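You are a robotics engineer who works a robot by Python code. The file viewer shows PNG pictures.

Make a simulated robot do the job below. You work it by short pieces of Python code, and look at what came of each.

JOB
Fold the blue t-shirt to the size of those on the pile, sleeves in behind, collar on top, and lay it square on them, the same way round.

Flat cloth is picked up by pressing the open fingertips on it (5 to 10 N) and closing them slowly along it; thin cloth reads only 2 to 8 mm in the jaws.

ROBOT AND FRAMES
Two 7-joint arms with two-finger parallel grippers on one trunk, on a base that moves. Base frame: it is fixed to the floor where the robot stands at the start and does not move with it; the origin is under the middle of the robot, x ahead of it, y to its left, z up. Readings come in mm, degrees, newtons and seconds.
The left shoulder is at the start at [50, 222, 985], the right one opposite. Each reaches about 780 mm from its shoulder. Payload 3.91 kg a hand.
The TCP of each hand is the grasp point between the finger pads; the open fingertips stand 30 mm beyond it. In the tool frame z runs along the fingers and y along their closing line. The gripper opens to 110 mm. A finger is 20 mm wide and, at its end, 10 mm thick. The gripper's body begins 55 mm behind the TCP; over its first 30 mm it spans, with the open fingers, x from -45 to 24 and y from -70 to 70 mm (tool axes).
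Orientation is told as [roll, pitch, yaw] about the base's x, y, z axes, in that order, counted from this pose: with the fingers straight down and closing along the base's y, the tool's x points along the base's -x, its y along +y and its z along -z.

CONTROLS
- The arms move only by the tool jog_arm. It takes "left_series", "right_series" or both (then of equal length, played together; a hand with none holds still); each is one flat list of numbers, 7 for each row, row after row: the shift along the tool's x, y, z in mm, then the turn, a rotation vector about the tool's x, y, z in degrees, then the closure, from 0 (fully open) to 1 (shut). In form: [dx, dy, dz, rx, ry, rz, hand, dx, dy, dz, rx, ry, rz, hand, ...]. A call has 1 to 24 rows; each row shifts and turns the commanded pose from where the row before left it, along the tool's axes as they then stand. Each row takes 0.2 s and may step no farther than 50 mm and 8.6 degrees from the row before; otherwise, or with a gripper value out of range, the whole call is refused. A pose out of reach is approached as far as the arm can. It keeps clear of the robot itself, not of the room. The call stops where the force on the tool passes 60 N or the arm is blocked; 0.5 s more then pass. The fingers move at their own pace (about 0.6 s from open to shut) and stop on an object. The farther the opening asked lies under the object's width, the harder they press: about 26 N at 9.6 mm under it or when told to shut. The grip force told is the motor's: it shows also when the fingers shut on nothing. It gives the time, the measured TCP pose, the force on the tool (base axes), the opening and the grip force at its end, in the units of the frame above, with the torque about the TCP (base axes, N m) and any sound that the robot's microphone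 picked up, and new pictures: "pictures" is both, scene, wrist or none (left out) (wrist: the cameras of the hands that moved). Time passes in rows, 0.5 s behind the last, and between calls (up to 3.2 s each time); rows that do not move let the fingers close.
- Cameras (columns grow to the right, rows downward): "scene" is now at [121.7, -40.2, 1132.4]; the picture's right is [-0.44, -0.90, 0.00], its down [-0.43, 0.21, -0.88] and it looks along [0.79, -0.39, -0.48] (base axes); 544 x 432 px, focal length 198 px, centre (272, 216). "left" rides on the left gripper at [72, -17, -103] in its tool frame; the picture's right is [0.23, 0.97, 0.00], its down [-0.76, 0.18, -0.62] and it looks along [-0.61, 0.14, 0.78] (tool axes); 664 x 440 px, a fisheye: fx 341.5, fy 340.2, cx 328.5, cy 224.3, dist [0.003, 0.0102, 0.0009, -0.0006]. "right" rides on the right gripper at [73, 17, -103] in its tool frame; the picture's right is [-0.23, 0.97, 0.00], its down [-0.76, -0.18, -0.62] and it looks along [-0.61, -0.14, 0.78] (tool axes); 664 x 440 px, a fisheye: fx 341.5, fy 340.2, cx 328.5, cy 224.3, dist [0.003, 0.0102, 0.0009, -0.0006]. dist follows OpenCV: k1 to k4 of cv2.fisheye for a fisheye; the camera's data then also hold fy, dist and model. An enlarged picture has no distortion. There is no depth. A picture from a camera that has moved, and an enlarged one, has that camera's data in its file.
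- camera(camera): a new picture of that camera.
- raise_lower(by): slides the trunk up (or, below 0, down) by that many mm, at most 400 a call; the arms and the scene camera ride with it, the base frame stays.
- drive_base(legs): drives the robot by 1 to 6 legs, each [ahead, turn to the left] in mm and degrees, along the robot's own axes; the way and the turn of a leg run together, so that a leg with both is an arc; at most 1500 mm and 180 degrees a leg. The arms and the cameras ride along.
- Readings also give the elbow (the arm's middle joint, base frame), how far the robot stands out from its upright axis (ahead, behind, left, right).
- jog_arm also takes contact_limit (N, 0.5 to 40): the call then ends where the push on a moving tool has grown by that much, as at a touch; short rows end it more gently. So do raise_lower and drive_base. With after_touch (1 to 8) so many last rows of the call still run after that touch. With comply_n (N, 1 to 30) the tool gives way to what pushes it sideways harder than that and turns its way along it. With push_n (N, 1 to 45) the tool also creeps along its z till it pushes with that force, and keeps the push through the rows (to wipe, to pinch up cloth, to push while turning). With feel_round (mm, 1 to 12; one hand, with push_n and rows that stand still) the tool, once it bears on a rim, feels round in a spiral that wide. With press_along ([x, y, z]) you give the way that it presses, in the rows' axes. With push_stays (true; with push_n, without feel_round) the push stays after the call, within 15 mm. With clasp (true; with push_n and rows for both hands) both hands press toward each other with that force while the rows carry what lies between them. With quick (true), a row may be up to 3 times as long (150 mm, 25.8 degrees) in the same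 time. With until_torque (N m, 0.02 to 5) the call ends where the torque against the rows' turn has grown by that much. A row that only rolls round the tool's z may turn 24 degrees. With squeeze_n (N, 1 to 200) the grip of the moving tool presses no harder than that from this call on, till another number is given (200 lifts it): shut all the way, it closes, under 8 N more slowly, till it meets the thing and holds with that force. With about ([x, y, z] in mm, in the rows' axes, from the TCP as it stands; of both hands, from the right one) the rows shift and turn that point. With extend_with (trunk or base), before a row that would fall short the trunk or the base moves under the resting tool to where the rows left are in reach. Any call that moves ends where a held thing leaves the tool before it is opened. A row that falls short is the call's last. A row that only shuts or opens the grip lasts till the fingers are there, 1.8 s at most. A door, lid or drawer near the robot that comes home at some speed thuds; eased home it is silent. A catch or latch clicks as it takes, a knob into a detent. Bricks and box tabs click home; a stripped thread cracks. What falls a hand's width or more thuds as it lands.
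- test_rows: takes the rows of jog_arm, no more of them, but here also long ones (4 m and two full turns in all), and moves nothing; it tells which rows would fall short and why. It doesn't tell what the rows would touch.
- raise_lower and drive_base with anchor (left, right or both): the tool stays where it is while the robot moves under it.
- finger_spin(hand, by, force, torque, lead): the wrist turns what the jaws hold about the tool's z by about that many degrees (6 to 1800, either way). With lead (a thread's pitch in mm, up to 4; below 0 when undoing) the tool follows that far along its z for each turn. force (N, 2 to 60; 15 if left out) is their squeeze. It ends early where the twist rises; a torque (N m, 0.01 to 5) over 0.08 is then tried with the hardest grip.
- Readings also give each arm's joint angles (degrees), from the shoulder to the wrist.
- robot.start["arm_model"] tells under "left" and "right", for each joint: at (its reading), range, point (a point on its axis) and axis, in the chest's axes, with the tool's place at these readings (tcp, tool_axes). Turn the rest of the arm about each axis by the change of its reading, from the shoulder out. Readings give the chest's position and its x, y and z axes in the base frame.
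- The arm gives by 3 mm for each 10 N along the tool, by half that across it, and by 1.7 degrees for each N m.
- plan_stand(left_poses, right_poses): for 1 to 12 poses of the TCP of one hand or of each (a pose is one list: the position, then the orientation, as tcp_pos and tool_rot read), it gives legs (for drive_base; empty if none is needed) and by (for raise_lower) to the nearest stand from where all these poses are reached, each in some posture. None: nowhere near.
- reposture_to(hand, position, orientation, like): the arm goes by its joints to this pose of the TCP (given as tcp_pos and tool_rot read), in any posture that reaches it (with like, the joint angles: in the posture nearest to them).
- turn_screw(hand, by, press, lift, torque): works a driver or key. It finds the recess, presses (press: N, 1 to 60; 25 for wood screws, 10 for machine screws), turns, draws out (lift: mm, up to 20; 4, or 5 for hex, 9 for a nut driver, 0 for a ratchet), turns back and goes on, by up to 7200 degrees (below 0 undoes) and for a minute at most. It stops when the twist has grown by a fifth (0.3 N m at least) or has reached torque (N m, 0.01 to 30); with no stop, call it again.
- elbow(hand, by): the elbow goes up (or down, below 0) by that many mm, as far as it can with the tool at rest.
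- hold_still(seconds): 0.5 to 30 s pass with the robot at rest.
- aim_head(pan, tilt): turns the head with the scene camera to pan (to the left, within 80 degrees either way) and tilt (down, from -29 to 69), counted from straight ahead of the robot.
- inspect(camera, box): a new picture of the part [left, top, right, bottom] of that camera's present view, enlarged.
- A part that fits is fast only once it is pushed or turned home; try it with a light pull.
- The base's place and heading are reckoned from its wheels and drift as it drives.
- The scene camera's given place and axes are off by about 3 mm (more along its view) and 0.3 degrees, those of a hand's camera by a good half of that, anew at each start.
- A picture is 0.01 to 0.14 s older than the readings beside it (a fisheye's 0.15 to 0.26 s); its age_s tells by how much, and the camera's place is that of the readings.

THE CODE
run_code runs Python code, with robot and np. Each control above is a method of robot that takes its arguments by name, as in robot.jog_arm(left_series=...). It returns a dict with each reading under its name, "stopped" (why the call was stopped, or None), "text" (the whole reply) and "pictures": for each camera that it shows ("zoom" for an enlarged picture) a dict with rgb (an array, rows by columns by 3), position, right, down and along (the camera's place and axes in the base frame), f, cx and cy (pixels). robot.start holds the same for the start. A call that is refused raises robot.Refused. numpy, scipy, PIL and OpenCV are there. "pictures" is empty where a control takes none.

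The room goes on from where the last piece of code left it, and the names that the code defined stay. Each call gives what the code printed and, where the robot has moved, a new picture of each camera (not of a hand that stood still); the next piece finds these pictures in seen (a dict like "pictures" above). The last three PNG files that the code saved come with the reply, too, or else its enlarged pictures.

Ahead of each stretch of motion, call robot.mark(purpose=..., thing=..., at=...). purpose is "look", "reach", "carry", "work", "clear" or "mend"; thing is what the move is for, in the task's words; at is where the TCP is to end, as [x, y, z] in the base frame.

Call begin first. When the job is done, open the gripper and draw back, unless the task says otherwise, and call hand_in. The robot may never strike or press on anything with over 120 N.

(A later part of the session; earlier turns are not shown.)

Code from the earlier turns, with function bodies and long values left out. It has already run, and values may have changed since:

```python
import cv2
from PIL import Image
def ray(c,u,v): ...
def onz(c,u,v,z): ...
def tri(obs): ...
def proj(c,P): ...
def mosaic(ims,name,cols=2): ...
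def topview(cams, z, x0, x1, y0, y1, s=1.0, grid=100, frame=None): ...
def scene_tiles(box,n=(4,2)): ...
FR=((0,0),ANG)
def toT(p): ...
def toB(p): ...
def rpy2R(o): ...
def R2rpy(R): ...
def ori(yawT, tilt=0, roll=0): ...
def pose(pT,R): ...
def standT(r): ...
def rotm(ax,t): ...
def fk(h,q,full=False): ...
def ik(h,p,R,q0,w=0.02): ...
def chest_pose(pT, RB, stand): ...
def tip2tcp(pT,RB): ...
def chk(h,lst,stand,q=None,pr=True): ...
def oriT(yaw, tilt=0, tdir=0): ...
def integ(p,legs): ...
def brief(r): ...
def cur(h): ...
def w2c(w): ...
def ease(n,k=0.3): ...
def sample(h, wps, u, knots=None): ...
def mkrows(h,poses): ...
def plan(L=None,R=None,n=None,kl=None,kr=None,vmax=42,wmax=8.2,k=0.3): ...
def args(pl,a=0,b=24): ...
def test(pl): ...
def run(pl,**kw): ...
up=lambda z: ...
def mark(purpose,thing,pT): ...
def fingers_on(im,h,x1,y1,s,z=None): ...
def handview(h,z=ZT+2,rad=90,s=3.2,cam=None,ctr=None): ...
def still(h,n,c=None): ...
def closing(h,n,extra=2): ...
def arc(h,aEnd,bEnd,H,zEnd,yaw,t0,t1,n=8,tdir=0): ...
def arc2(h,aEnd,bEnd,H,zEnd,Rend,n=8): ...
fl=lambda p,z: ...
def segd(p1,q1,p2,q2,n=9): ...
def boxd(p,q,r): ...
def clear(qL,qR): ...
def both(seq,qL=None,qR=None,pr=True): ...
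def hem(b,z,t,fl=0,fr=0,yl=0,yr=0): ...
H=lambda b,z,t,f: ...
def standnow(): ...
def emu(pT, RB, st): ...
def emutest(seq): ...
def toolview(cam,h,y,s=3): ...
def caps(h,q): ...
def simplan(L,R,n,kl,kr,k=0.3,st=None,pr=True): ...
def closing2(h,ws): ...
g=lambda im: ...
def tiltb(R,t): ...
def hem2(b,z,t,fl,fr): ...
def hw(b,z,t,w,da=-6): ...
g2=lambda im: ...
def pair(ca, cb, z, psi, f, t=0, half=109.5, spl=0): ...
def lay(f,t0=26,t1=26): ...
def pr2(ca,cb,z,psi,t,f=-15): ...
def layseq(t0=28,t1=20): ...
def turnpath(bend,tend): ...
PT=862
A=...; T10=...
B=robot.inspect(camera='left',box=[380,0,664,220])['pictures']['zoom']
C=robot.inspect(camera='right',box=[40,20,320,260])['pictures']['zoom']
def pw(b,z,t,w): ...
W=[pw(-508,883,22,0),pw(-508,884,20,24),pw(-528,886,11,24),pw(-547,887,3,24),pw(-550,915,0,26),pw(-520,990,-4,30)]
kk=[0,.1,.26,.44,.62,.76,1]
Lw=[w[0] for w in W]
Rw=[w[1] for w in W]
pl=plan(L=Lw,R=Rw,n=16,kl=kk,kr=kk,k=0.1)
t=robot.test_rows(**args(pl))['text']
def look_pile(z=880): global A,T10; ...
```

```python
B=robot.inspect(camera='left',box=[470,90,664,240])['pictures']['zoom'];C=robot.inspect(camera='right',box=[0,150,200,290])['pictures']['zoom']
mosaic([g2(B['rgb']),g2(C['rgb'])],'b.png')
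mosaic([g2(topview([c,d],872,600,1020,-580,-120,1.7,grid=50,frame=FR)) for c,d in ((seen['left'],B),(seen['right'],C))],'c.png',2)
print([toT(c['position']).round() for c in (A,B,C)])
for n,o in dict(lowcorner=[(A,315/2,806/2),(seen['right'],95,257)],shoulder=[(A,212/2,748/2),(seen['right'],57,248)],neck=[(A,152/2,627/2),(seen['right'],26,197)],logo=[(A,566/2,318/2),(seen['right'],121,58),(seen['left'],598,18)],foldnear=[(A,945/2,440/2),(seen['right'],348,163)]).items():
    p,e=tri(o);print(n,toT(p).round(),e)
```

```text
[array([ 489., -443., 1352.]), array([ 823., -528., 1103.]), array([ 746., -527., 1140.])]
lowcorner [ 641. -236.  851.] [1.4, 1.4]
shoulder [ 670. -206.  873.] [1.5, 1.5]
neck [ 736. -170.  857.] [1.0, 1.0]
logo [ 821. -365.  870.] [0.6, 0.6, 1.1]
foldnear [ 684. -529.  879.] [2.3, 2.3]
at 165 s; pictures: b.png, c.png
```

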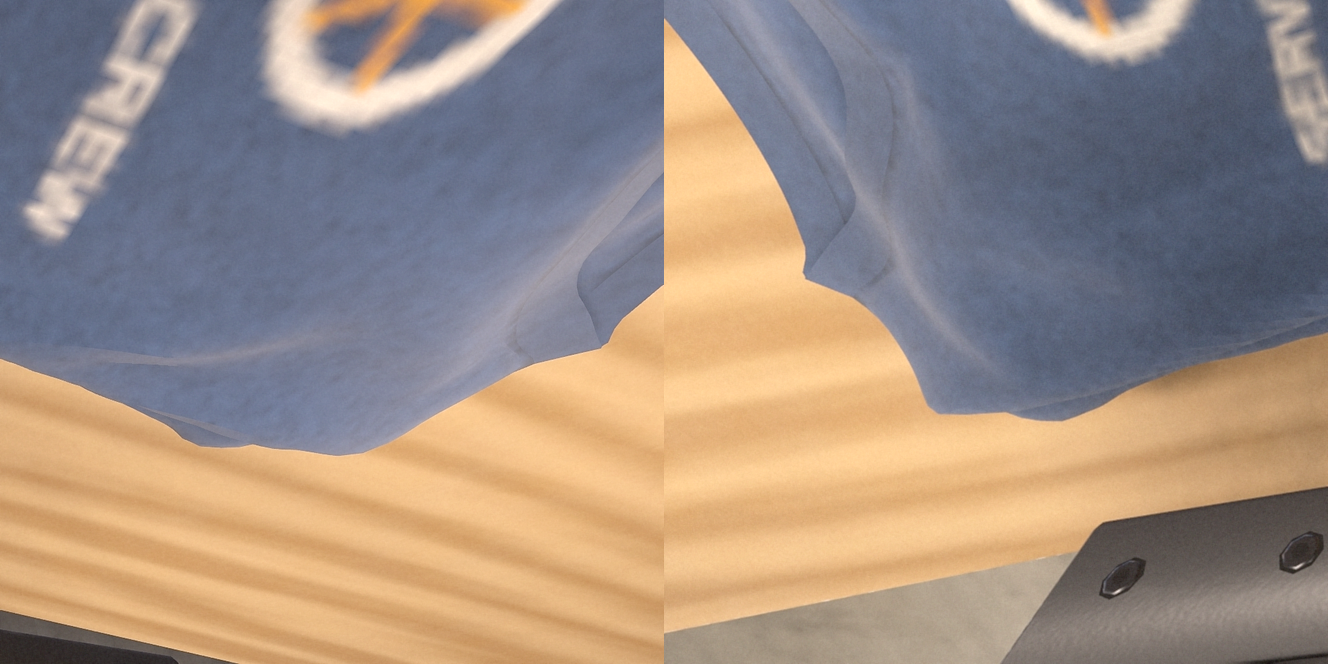

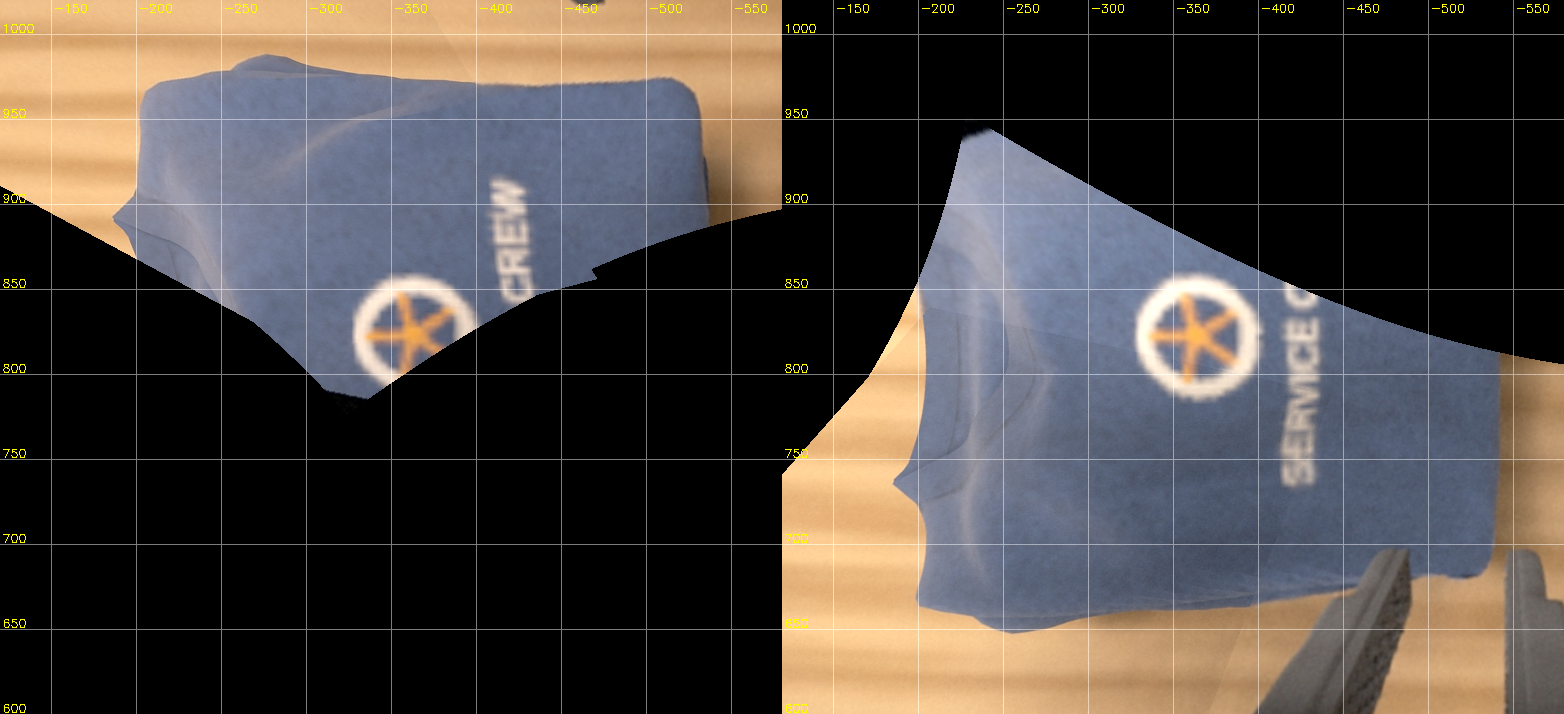

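```python
ON=oriT(-180,0,0);OF=oriT(0,3,0);wc=w2c(46)
Rw=[([640,-340,950],oriT(-180,5,0),wc),([622,-262,890],ON,wc),([622,-258,838],ON,wc)]
Lw=[([992,-350,950],oriT(0,7,0),wc),([1012,-276,890],OF,wc),([1012,-272,842],OF,wc)]
kk=[0,.5,.82,1]
o=simplan(Lw,Rw,14,kk,kk)
pl=plan(L=Lw,R=Rw,n=15,kl=kk,kr=kk)
t=robot.test_rows(**args(pl))['text'];print(t)
if t.startswith('every') and o[:,2].min()>10:
    mark('mend','the folded t-shirt: square its sides',[622,-258,868])
    r=run(pl)
    B=robot.inspect(camera='left',box=[170,0,500,260])['pictures']['zoom'];C=robot.inspect(camera='right',box=[170,0,500,260])['pictures']['zoom']
    mosaic([g2(B['rgb']),g2(C['rgb'])],'b.png')
    mosaic([g2(handview('left',z=860,cam=seen['left'] if False else B)),g2(handview('right',z=855,cam=C))],'c.png')
```

```text
[[  0.   0.   0.   0.   0.   0.   0.   0.   0.   0.   0.   0.   0.   0.]
 [  0.   0.   0.   0.   0.   0.   0.   0.   0.   7.   8.   8.   7.   7.]
 [ 46.  60.  78.  99. 111.  91.  73.  55.  41.  43.  49.  56.  62.  65.]
 [ 45.  49.  45.  37.  30.  23.  17.  10.   8.  -0.  -2.  -4.  -5.  -6.]]
rows 15 v 33.9 w 1.8
right hand would fall short: row 12, 13, 14, 15 (row 12: the arm would meet the robot's body; short by 10.0 mm and 0.0 degrees; no clear posture reaches the last pose from here; it does with the tool turned by [14.0, -6.0, 0.0] degrees about the base axes; with extend_with the robot looks for a place from which the rows are in reach)
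at 165 s; pictures: scene
```

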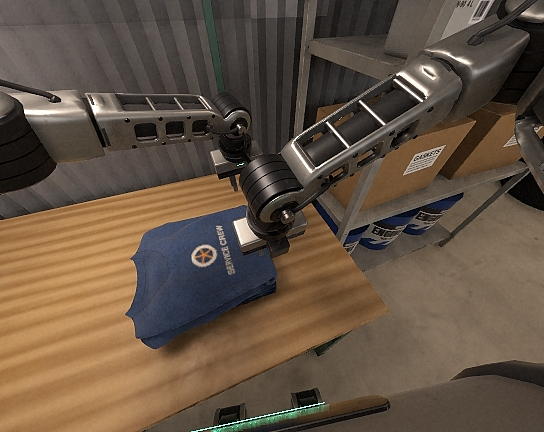

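```python
ON=tiltb(oriT(-180,0,0),-13);wn=w2c(42)
Rw=[([640,-340,950],tiltb(oriT(-180,5,0),-8),wn),([622,-263,890],ON,wn),([622,-259,836],ON,wn)]
o=simplan(Lw,Rw,14,kk,kk)
pl=plan(L=Lw,R=Rw,n=15,kl=kk,kr=kk)
t=robot.test_rows(**args(pl))['text'];print(t)
if t.startswith('every') and o[:,2].min()>10:
    mark('mend','the folded t-shirt: square its sides',[622,-266,866])
    r=run(pl)
    B=robot.inspect(camera='left',box=[170,0,500,260])['pictures']['zoom'];C=robot.inspect(camera='right',box=[170,0,500,260])['pictures']['zoom']
    mosaic([g2(B['rgb']),g2(C['rgb'])],'b.png')
    mosaic([g2(handview('left',z=860,cam=B)),g2(handview('right',z=855,cam=C))],'c.png')
```

```text
[[  0.   0.   0.   0.   0.   0.   0.   0.   0.   0.   0.   0.   0.   0.]
 [  0.   0.   0.   0.   0.   0.   0.   0.   0.   0.   0.   0.   0.   0.]
 [ 46.  59.  77.  99. 120. 114. 101.  88.  77.  75.  80.  87.  92.  96.]
 [ 45.  49.  47.  41.  35.  30.  25.  19.  14.  11.  10.   9.   9.   9.]]
rows 15 v 33.3 w 2.7
every row is in reach
left T [1011.4 -272.3  871.3] rot [-0.2, -3.3, -23.5] F [1.4, -1.0, -0.7] w 46.2 gf 0.1 q [  77.   23. -106.   40.  -83.   65. -150.]
right T [ 621.4 -265.8  865.3] rot [-12.9, 0.2, 156.8] F [-1.1, 2.3, 0.4] w 40.5 gf 0.1 q [  70.  -17. -112.   89. -112.   62.  102.]
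base [ 378.1 -407. ] -11.4 chest z 1234.4 clock 168.8 stopped None
  >> left joints allow a turn about the tool's z of: [20.0, -320.0]
  >> right joints allow a turn about the tool's z of: [90.0, -280.0]
left tip [1013.1 -272.4  841.3]
right tip [ 621.5 -259.1  836.1]
at 169 s; pictures: scene, right, left, b.png, c.png
```

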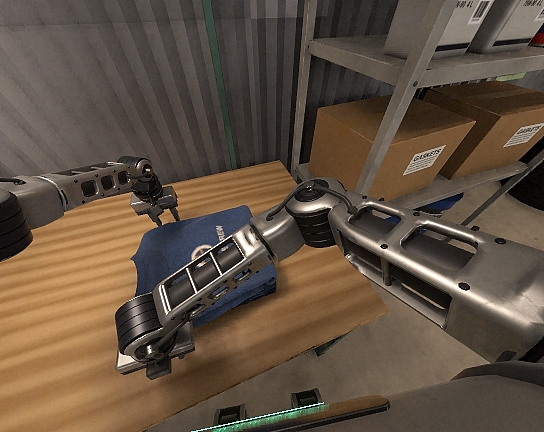

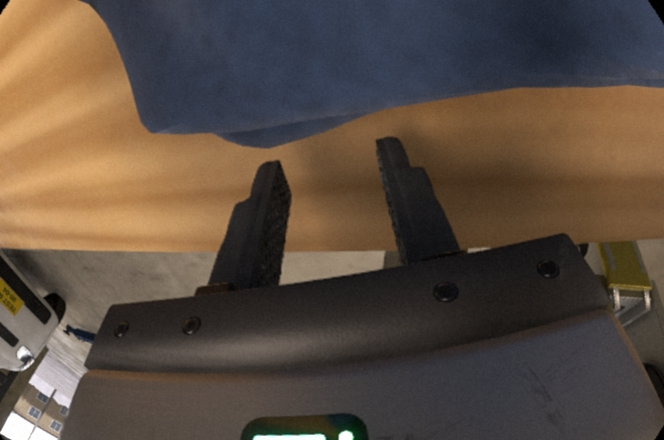

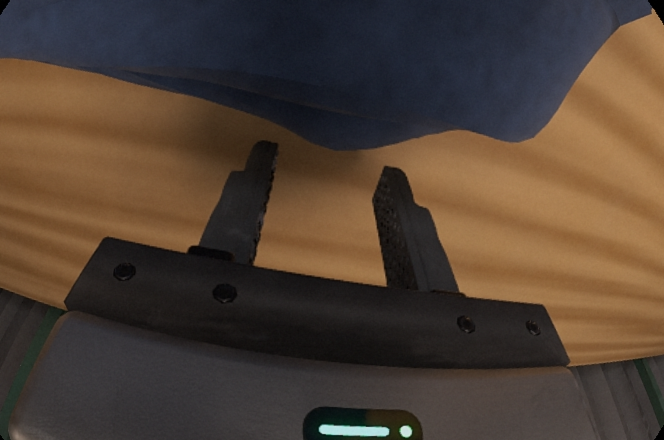

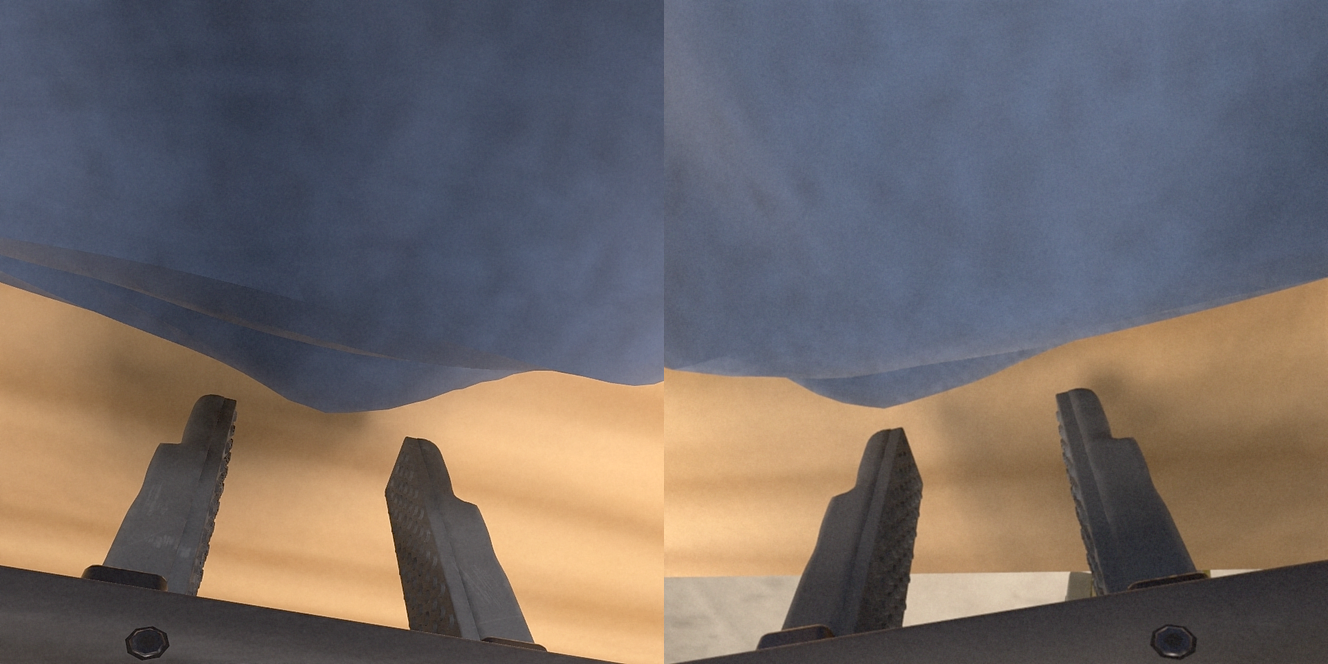

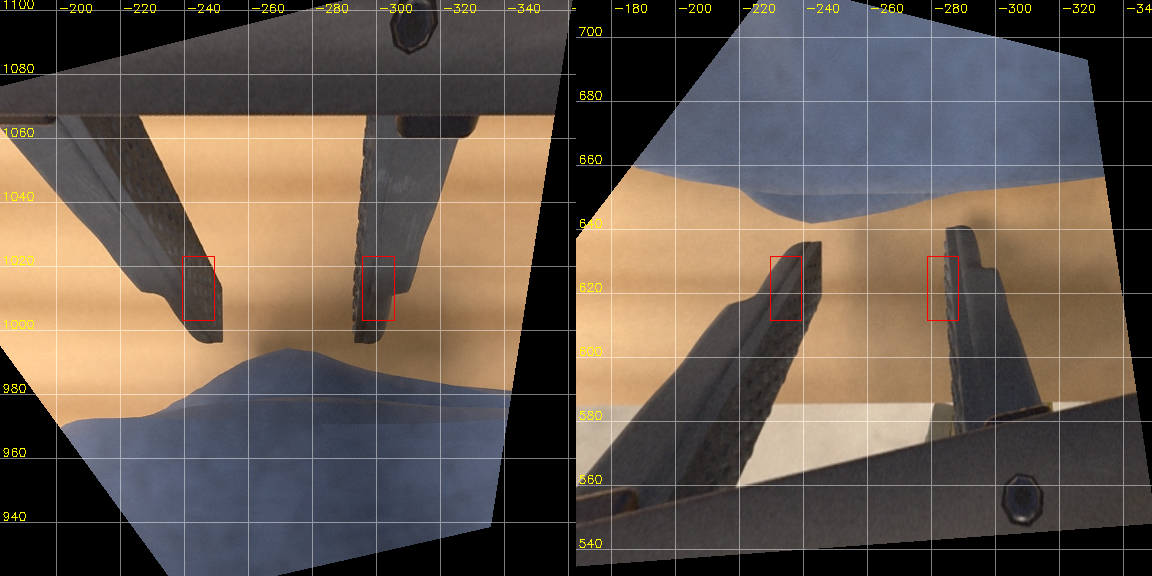

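```python
Rw=[([634,-259,838],ON,wn),([664,-259,856],ON,wn)]
Lw=[([1003,-272,842],OF,w2c(28)),([974,-272,854],OF,w2c(28))]
pl=plan(L=Lw,R=Rw,n=10,kl=[0,.28,1],kr=[0,.28,1],k=0.2)
t=robot.test_rows(**args(pl))['text'];print(t)
def handzoom():
    global B,C
    B=robot.inspect(camera='left',box=[130,0,540,300])['pictures']['zoom'];C=robot.inspect(camera='right',box=[130,0,540,300])['pictures']['zoom']
    mosaic([g2(B['rgb']),g2(C['rgb'])],'c.png')
if t.startswith('every'):
    mark('mend','the folded t-shirt: square its sides',[664,-266,885])
    r=run(pl);look_pile(875);handzoom()
```

```text
rows 10 v 6.1 w 0.2
every row is in reach
left T [ 973.2 -271.6  884.8] rot [0.0, -3.0, -23.0] F [0.4, -1.2, 0.2] w 29.2 gf 0.0 q [  81.   32. -108.   61.  -88.   64. -138.]
right T [ 664.2 -265.8  885.5] rot [-13.1, -0.3, 156.8] F [-2.2, 0.9, -2.3] w 40.5 gf 0.1 q [  73.  -16. -108.   84. -106.   63.   93.]
base [ 378.1 -407. ] -11.4 chest z 1234.3 clock 171.6 stopped None
  >> left joints allow a turn about the tool's z of: [30.0, -310.0]
  >> right joints allow a turn about the tool's z of: [100.0, -270.0]
left tip [ 974.8 -271.6  854.8]
right tip [ 664.1 -259.1  856.3]
at 174 s; pictures: scene, right, left, a.png, b.png, c.png
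```

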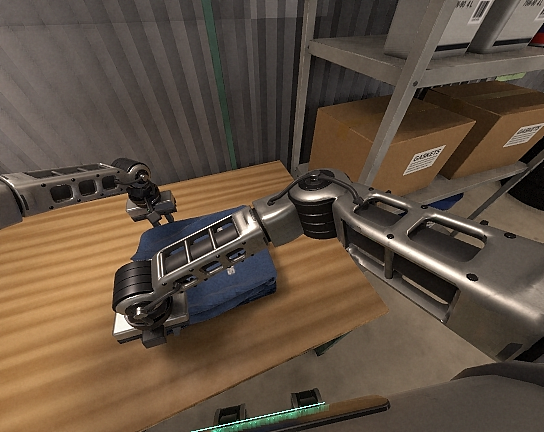

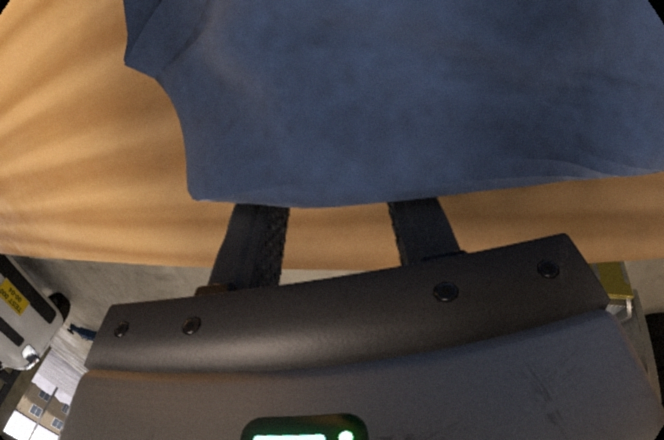

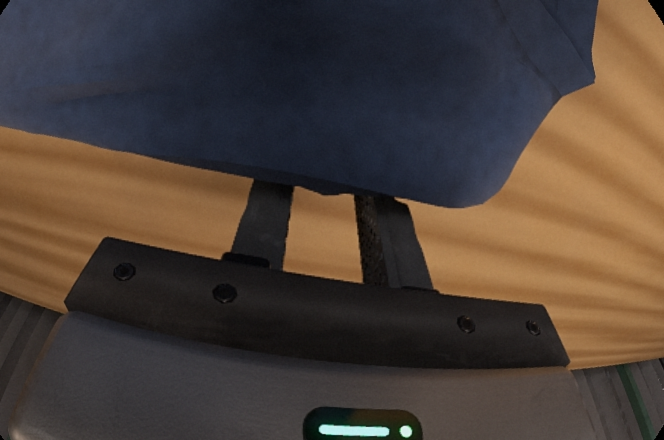

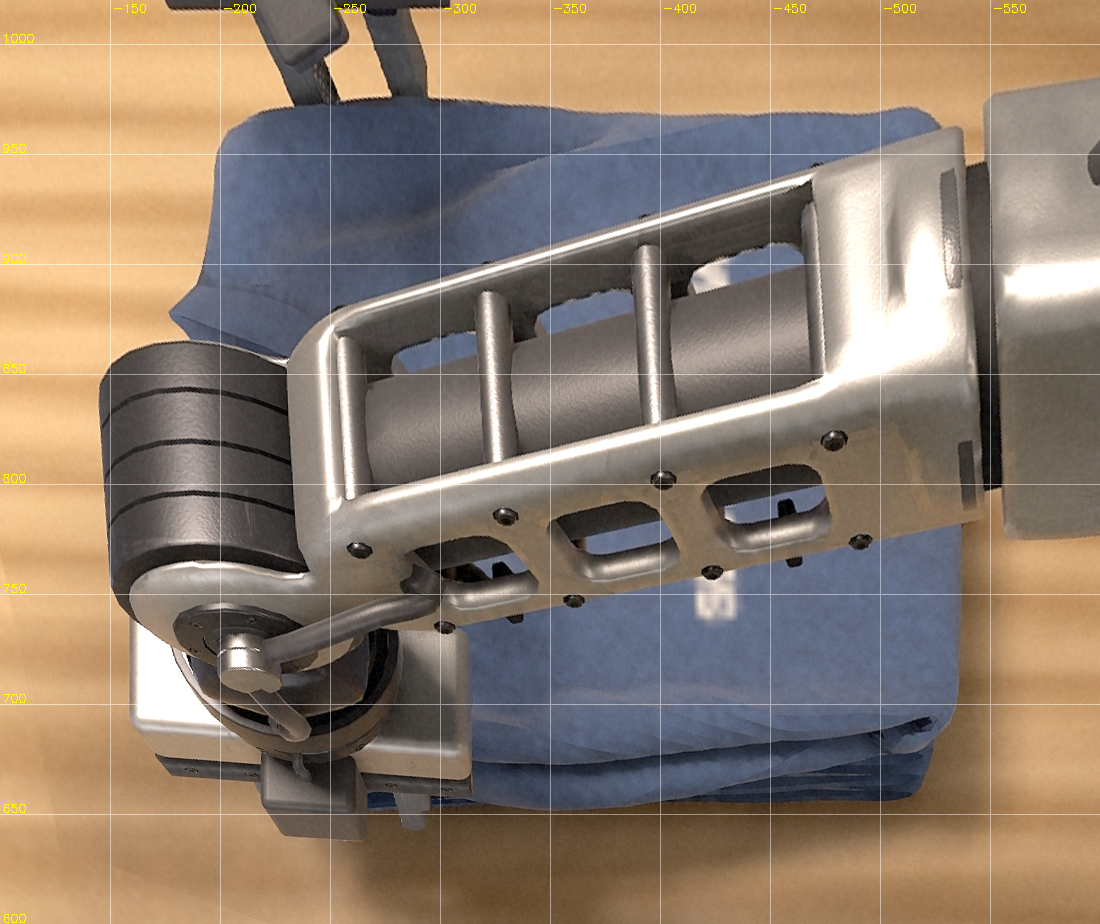

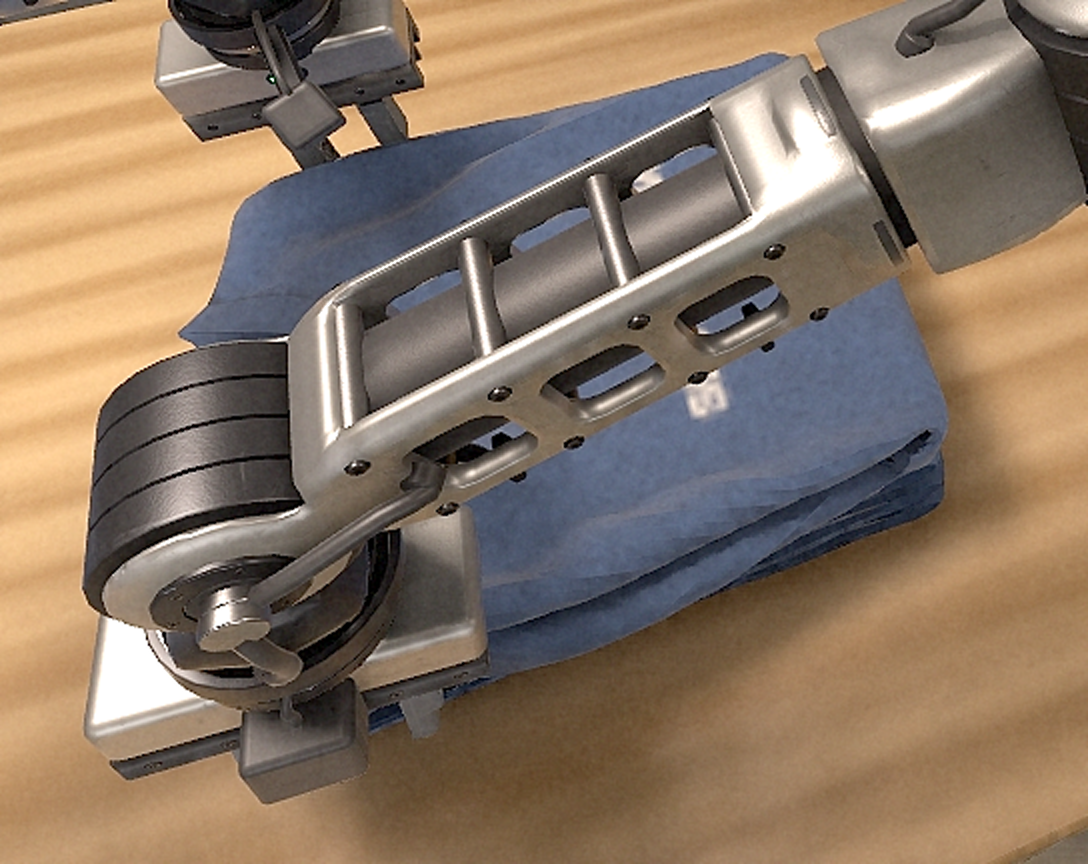

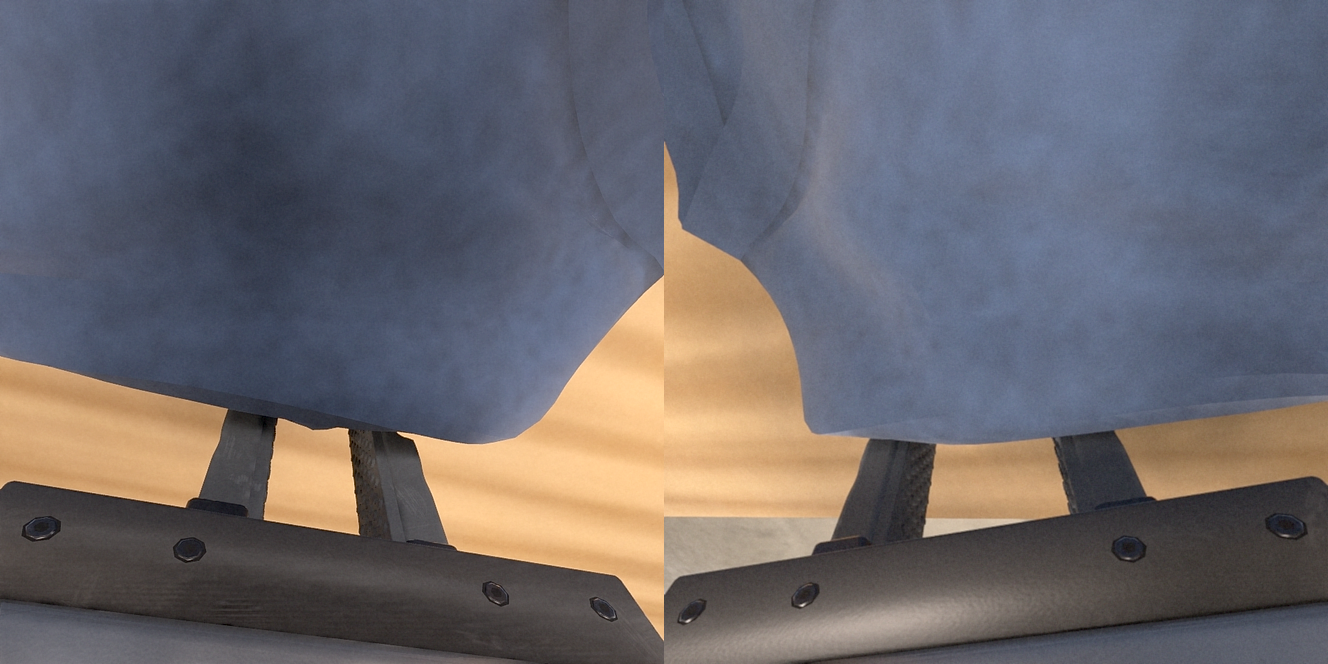

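```python
wf=w2c(28)
Rw=[([667,-259,866],ON,wn),([677,-259,869],ON,wn),([664,-259,864],ON,wn),([636,-259,866],ON,wn),([626,-290,915],ON,wn),([628,-400,965],tiltb(oriT(-180,0,0),-8),wn)]
Lw=[([971,-272,863],OF,wf),([962,-272,866],OF,wf),([975,-272,861],OF,wf),([1000,-272,863],OF,wf),([1008,-272,915],OF,wf),([1000,-272,965],OF,wf)]
kk=[0,.13,.28,.44,.58,.76,1]
o=simplan(Lw,Rw,14,kk,kk)
pl=plan(L=Lw,R=Rw,n=20,kl=kk,kr=kk,k=0.12)
t=robot.test_rows(**args(pl))['text'];print(t)
if t.startswith('every'):
    r=run(pl);look_pile(875)
    mosaic([g2(topview([c],872,600,1020,-580,-120,1.7,grid=50,frame=FR)) for c in (robot.camera(camera='left')['pictures']['left'],robot.camera(camera='right')['pictures']['right'])],'c.png',2)
```

```text
[[  0.   0.   0.   0.   0.   0.   0.   0.   0.   0.   0.   0.   0.   0.]
 [  0.   0.   0.   0.   0.   0.   0.   0.   0.   0.   0.   0.   0.   0.]
 [108. 106. 101.  89.  86. 102. 101.  90.  89.  97. 112. 134. 155. 170.]
 [ 13.  13.  13.  13.  13.  13.  13.  13.  16.  22.  27.  34.  40.  44.]]
rows 20 v 29.9 w 1.1
every row is in reach
left T [ 998.3 -272.5  994.1] rot [0.0, -3.0, -23.5] F [0.8, -0.8, 0.4] w 28.1 gf 0.1 q [  92.   32. -104.   60.  -84.   77. -141.]
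right T [ 627.9 -405.   994.2] rot [-8.0, 0.0, 156.7] F [0.4, 0.9, -1.5] w 40.5 gf 0.0 q [  89.    8. -100.  121.  -98.   74.  102.]
base [ 378.1 -407. ] -11.4 chest z 1232.6 clock 178.0 stopped None
  >> left joints allow a turn about the tool's z of: [30.0, -310.0]
  >> right joints allow a turn about the tool's z of: [70.0, -270.0]
left tip [ 999.9 -272.6  964.1]
right tip [ 627.9 -400.8  964.5]
at 178 s; pictures: scene, right, left, a.png, b.png, c.png
```

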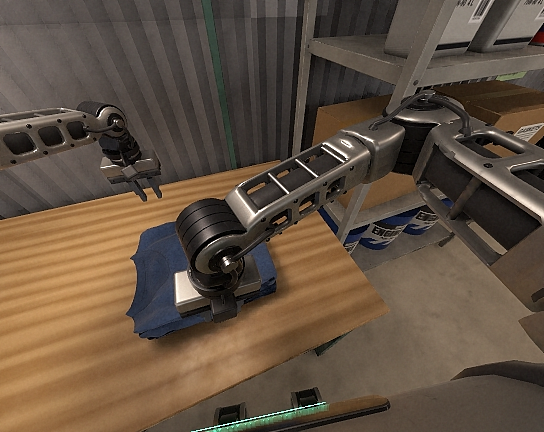

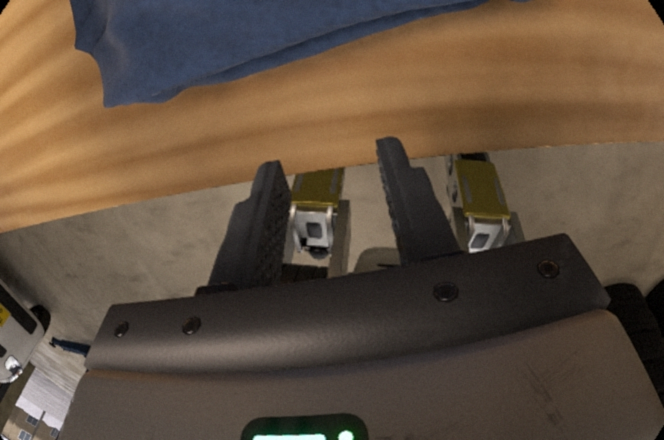

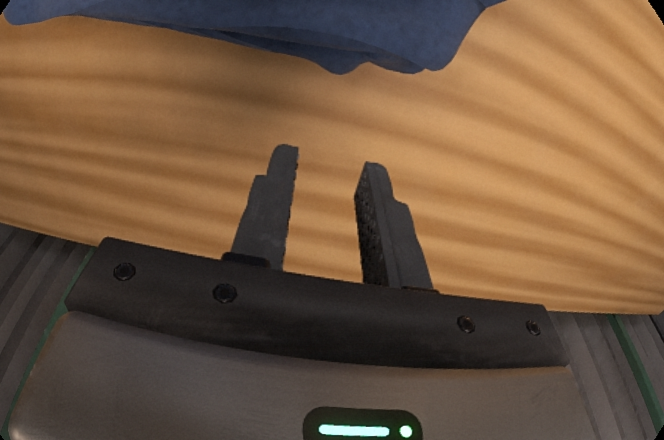

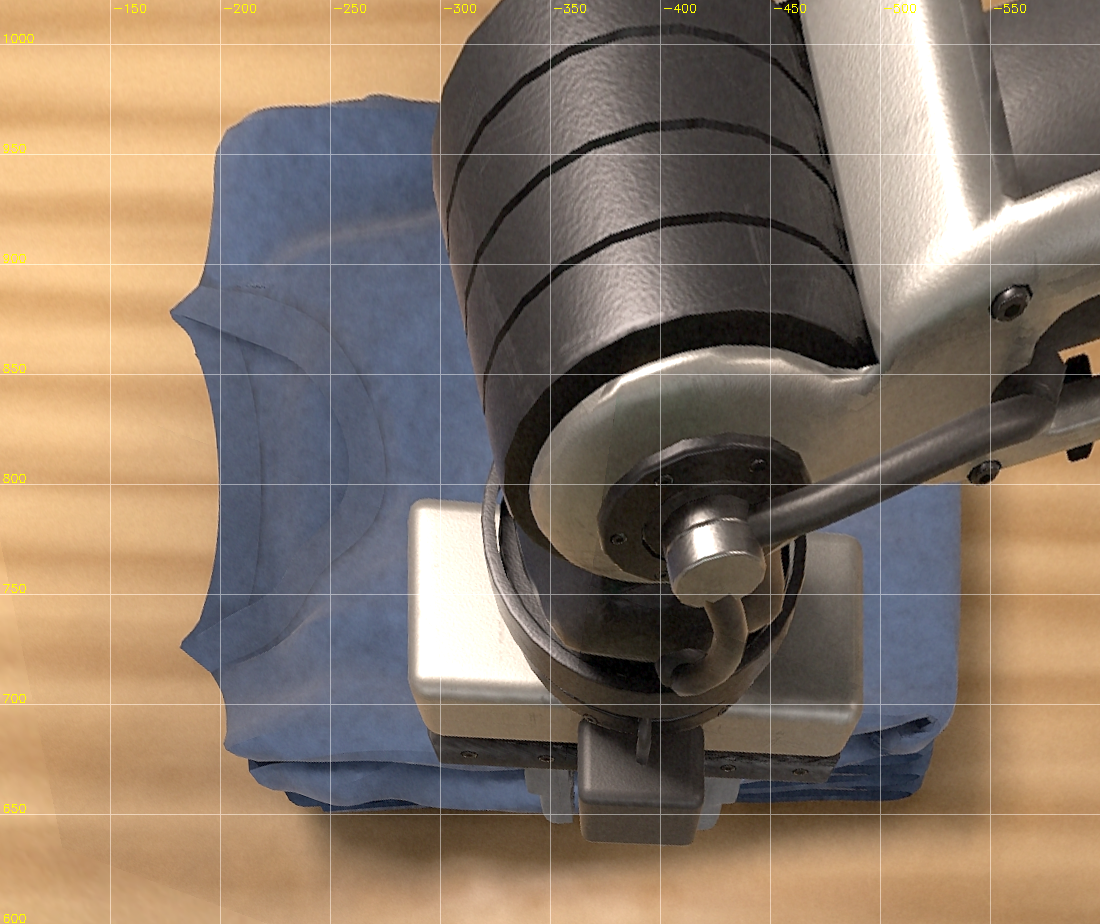

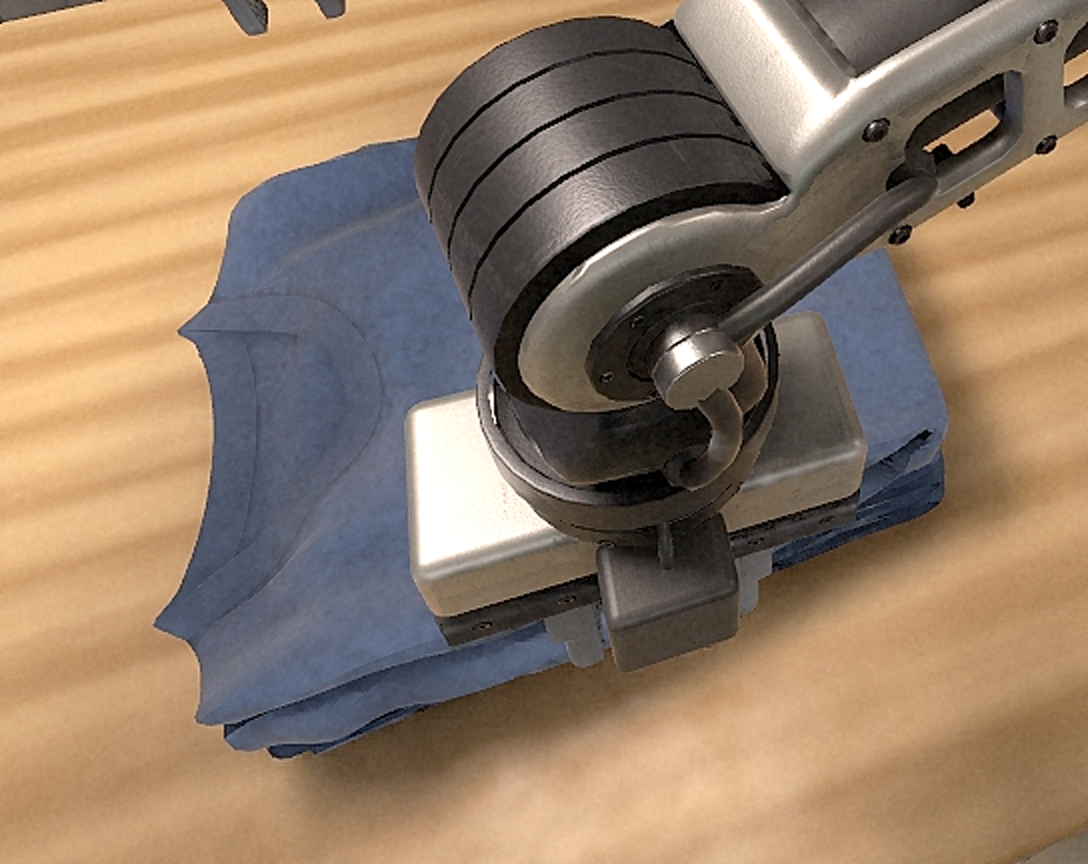

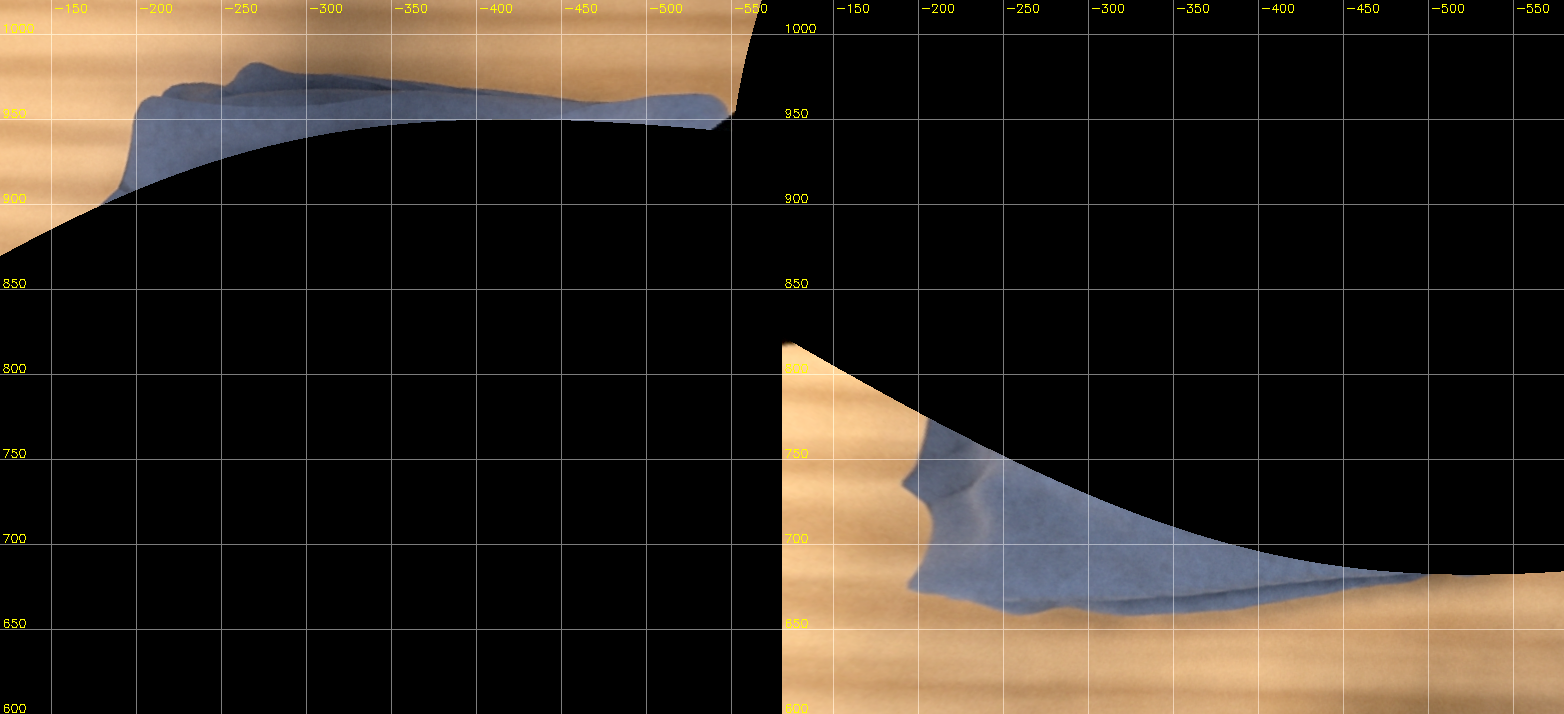

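```python
A2=robot.inspect(camera='scene',box=[122,300,202,350])['pictures']['zoom']
B=robot.inspect(camera='left',box=[200,0,480,110])['pictures']['zoom'];C=robot.inspect(camera='right',box=[70,0,330,130])['pictures']['zoom']
A3=robot.inspect(camera='scene',box=[130,205,200,255])['pictures']['zoom']
mosaic([g2(B['rgb']),g2(C['rgb'])],'c.png')
mosaic([cv2.resize(g2(a['rgb']),None,fx=1.5,fy=1.5,interpolation=cv2.INTER_CUBIC) for a in (A2,A3)],'a.png')
print([toT(c['position']).round() for c in (A2,B,C)])
```

```text
[array([ 489., -443., 1351.]), array([ 921., -287., 1095.]), array([ 699., -436., 1096.])]
at 178 s; pictures: c.png, a.png
```

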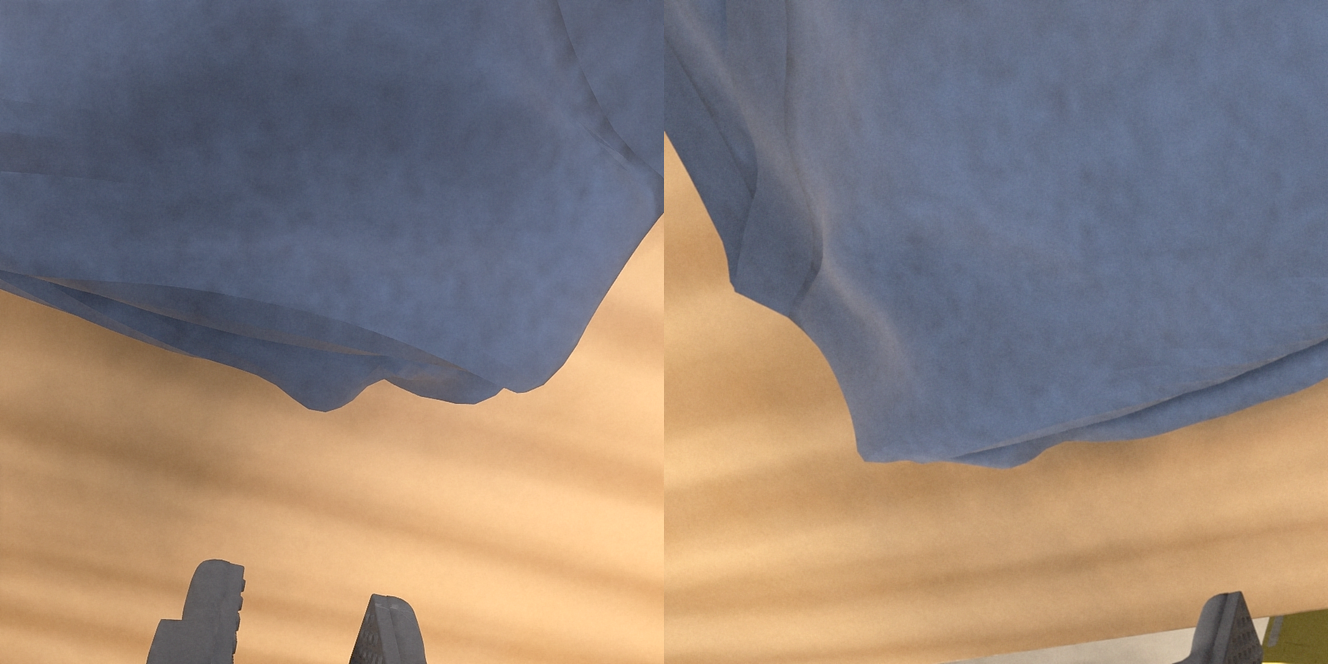

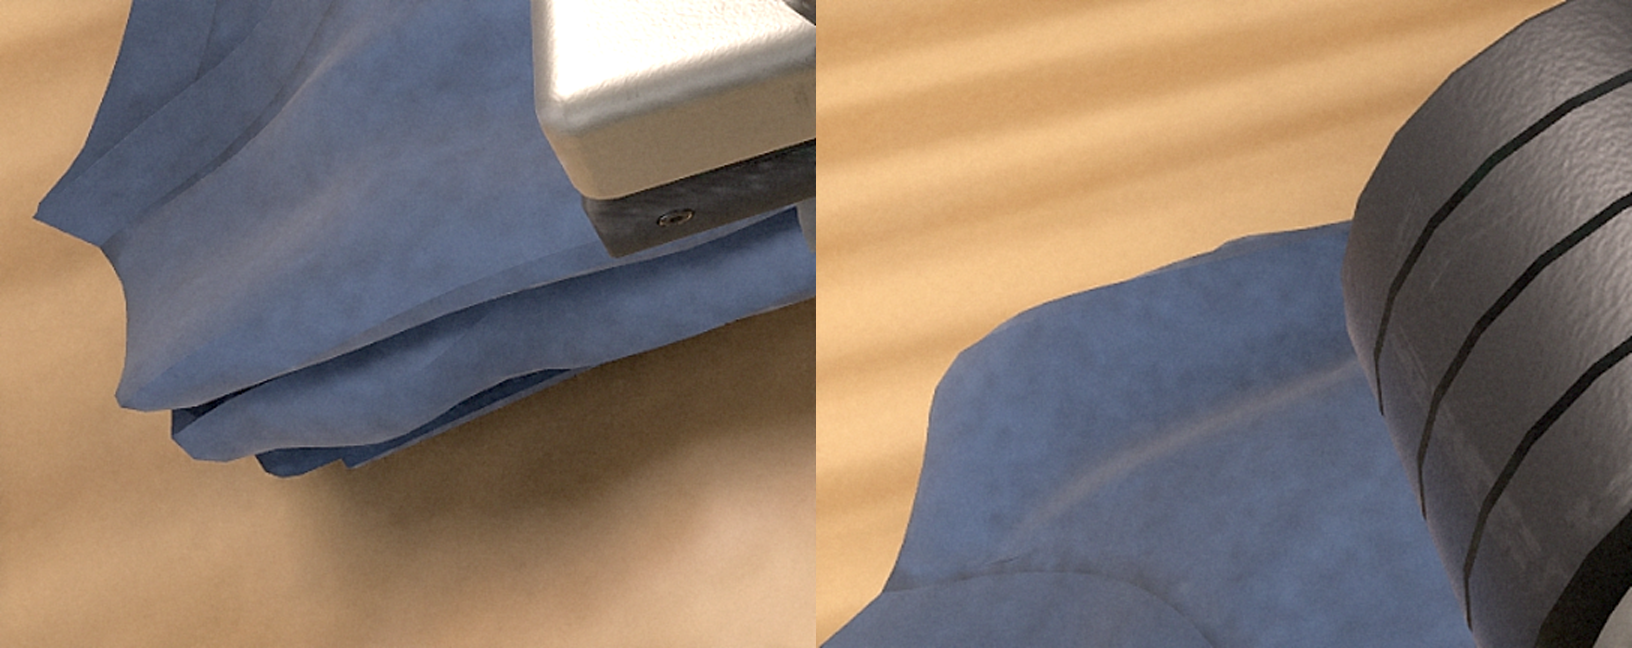

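```python
ON=tiltb(oriT(-180,0,0),-2);wn=w2c(84);wf=w2c(62)
Rw=[([634,-325,905],ON,wn),([638,-312,852],ON,wn),([650,-312,851],ON,wn),([666,-312,861],ON,wn),([680,-312,863],ON,wn),([666,-312,863],ON,wn),([640,-312,866],ON,wn),([630,-350,920],ON,wn)]
Lw=[([1006,-300,905],OF,wf),([1004,-308,851],OF,wf),([992,-308,850],OF,wf),([973,-308,859],OF,wf),([958,-308,861],OF,wf),([973,-308,861],OF,wf),([998,-308,864],OF,wf),([1004,-280,920],OF,wf)]
kk=[0,.14,.28,.35,.47,.6,.72,.83,1]
o=simplan(Lw,Rw,16,kk,kk,k=0.08)
pl=plan(L=Lw,R=Rw,n=24,kl=kk,kr=kk,k=0.08)
t=robot.test_rows(**args(pl))['text'];print(t)
if t.startswith('every'):
    mark('mend','the folded t-shirt: square its sides',[680,-312,893])
    r=run(pl)
    mosaic([g2(topview([c],868,600,1020,-580,-120,1.7,grid=50,frame=FR)) for c in (robot.camera(camera='left')['pictures']['left'],robot.camera(camera='right')['pictures']['right'])],'c.png',2)
```

```text
[[  0.   0.   0.   0.   0.   0.   0.   0.   0.   0.   0.   0.   0.   0.
    0.   0.]
 [  0.   0.   0.   0.   0.   0.   0.   0.   0.   0.   0.   0.   0.   0.
    0.   0.]
 [140.  97.  82.  83.  86.  94.  98.  97.  80.  80.  99.  93.  85.  87.
   99. 108.]
 [ 36.  23.  17.  15.  14.  14.  15.  15.  15.  15.  15.  15.  14.  16.
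   21.  25.]]
rows 24 v 31.0 w 1.9
every row is in reach
left T [1002.5 -280.1  950.6] rot [0.0, -2.9, -23.1] F [-0.2, -1.5, -1.2] w 62.1 gf 0.1 q [  87.   29. -105.   55.  -84.   72. -142.]
right T [ 629.6 -351.2  949.8] rot [-2.1, 0.1, 156.7] F [-1.2, 1.4, 2.4] w 84.5 gf 0.1 q [  84.   -7. -104.  106. -100.   77.  104.]
base [ 378.1 -407. ] -11.4 chest z 1234.2 clock 183.1 stopped None
  >> left joints allow a turn about the tool's z of: [30.0, -320.0]
  >> right joints allow a turn about the tool's z of: [70.0, -270.0]
left tip [1004.1 -280.1  920.6]
right tip [ 629.6 -350.1  919.8]
at 183 s; pictures: scene, right, left, c.png
```

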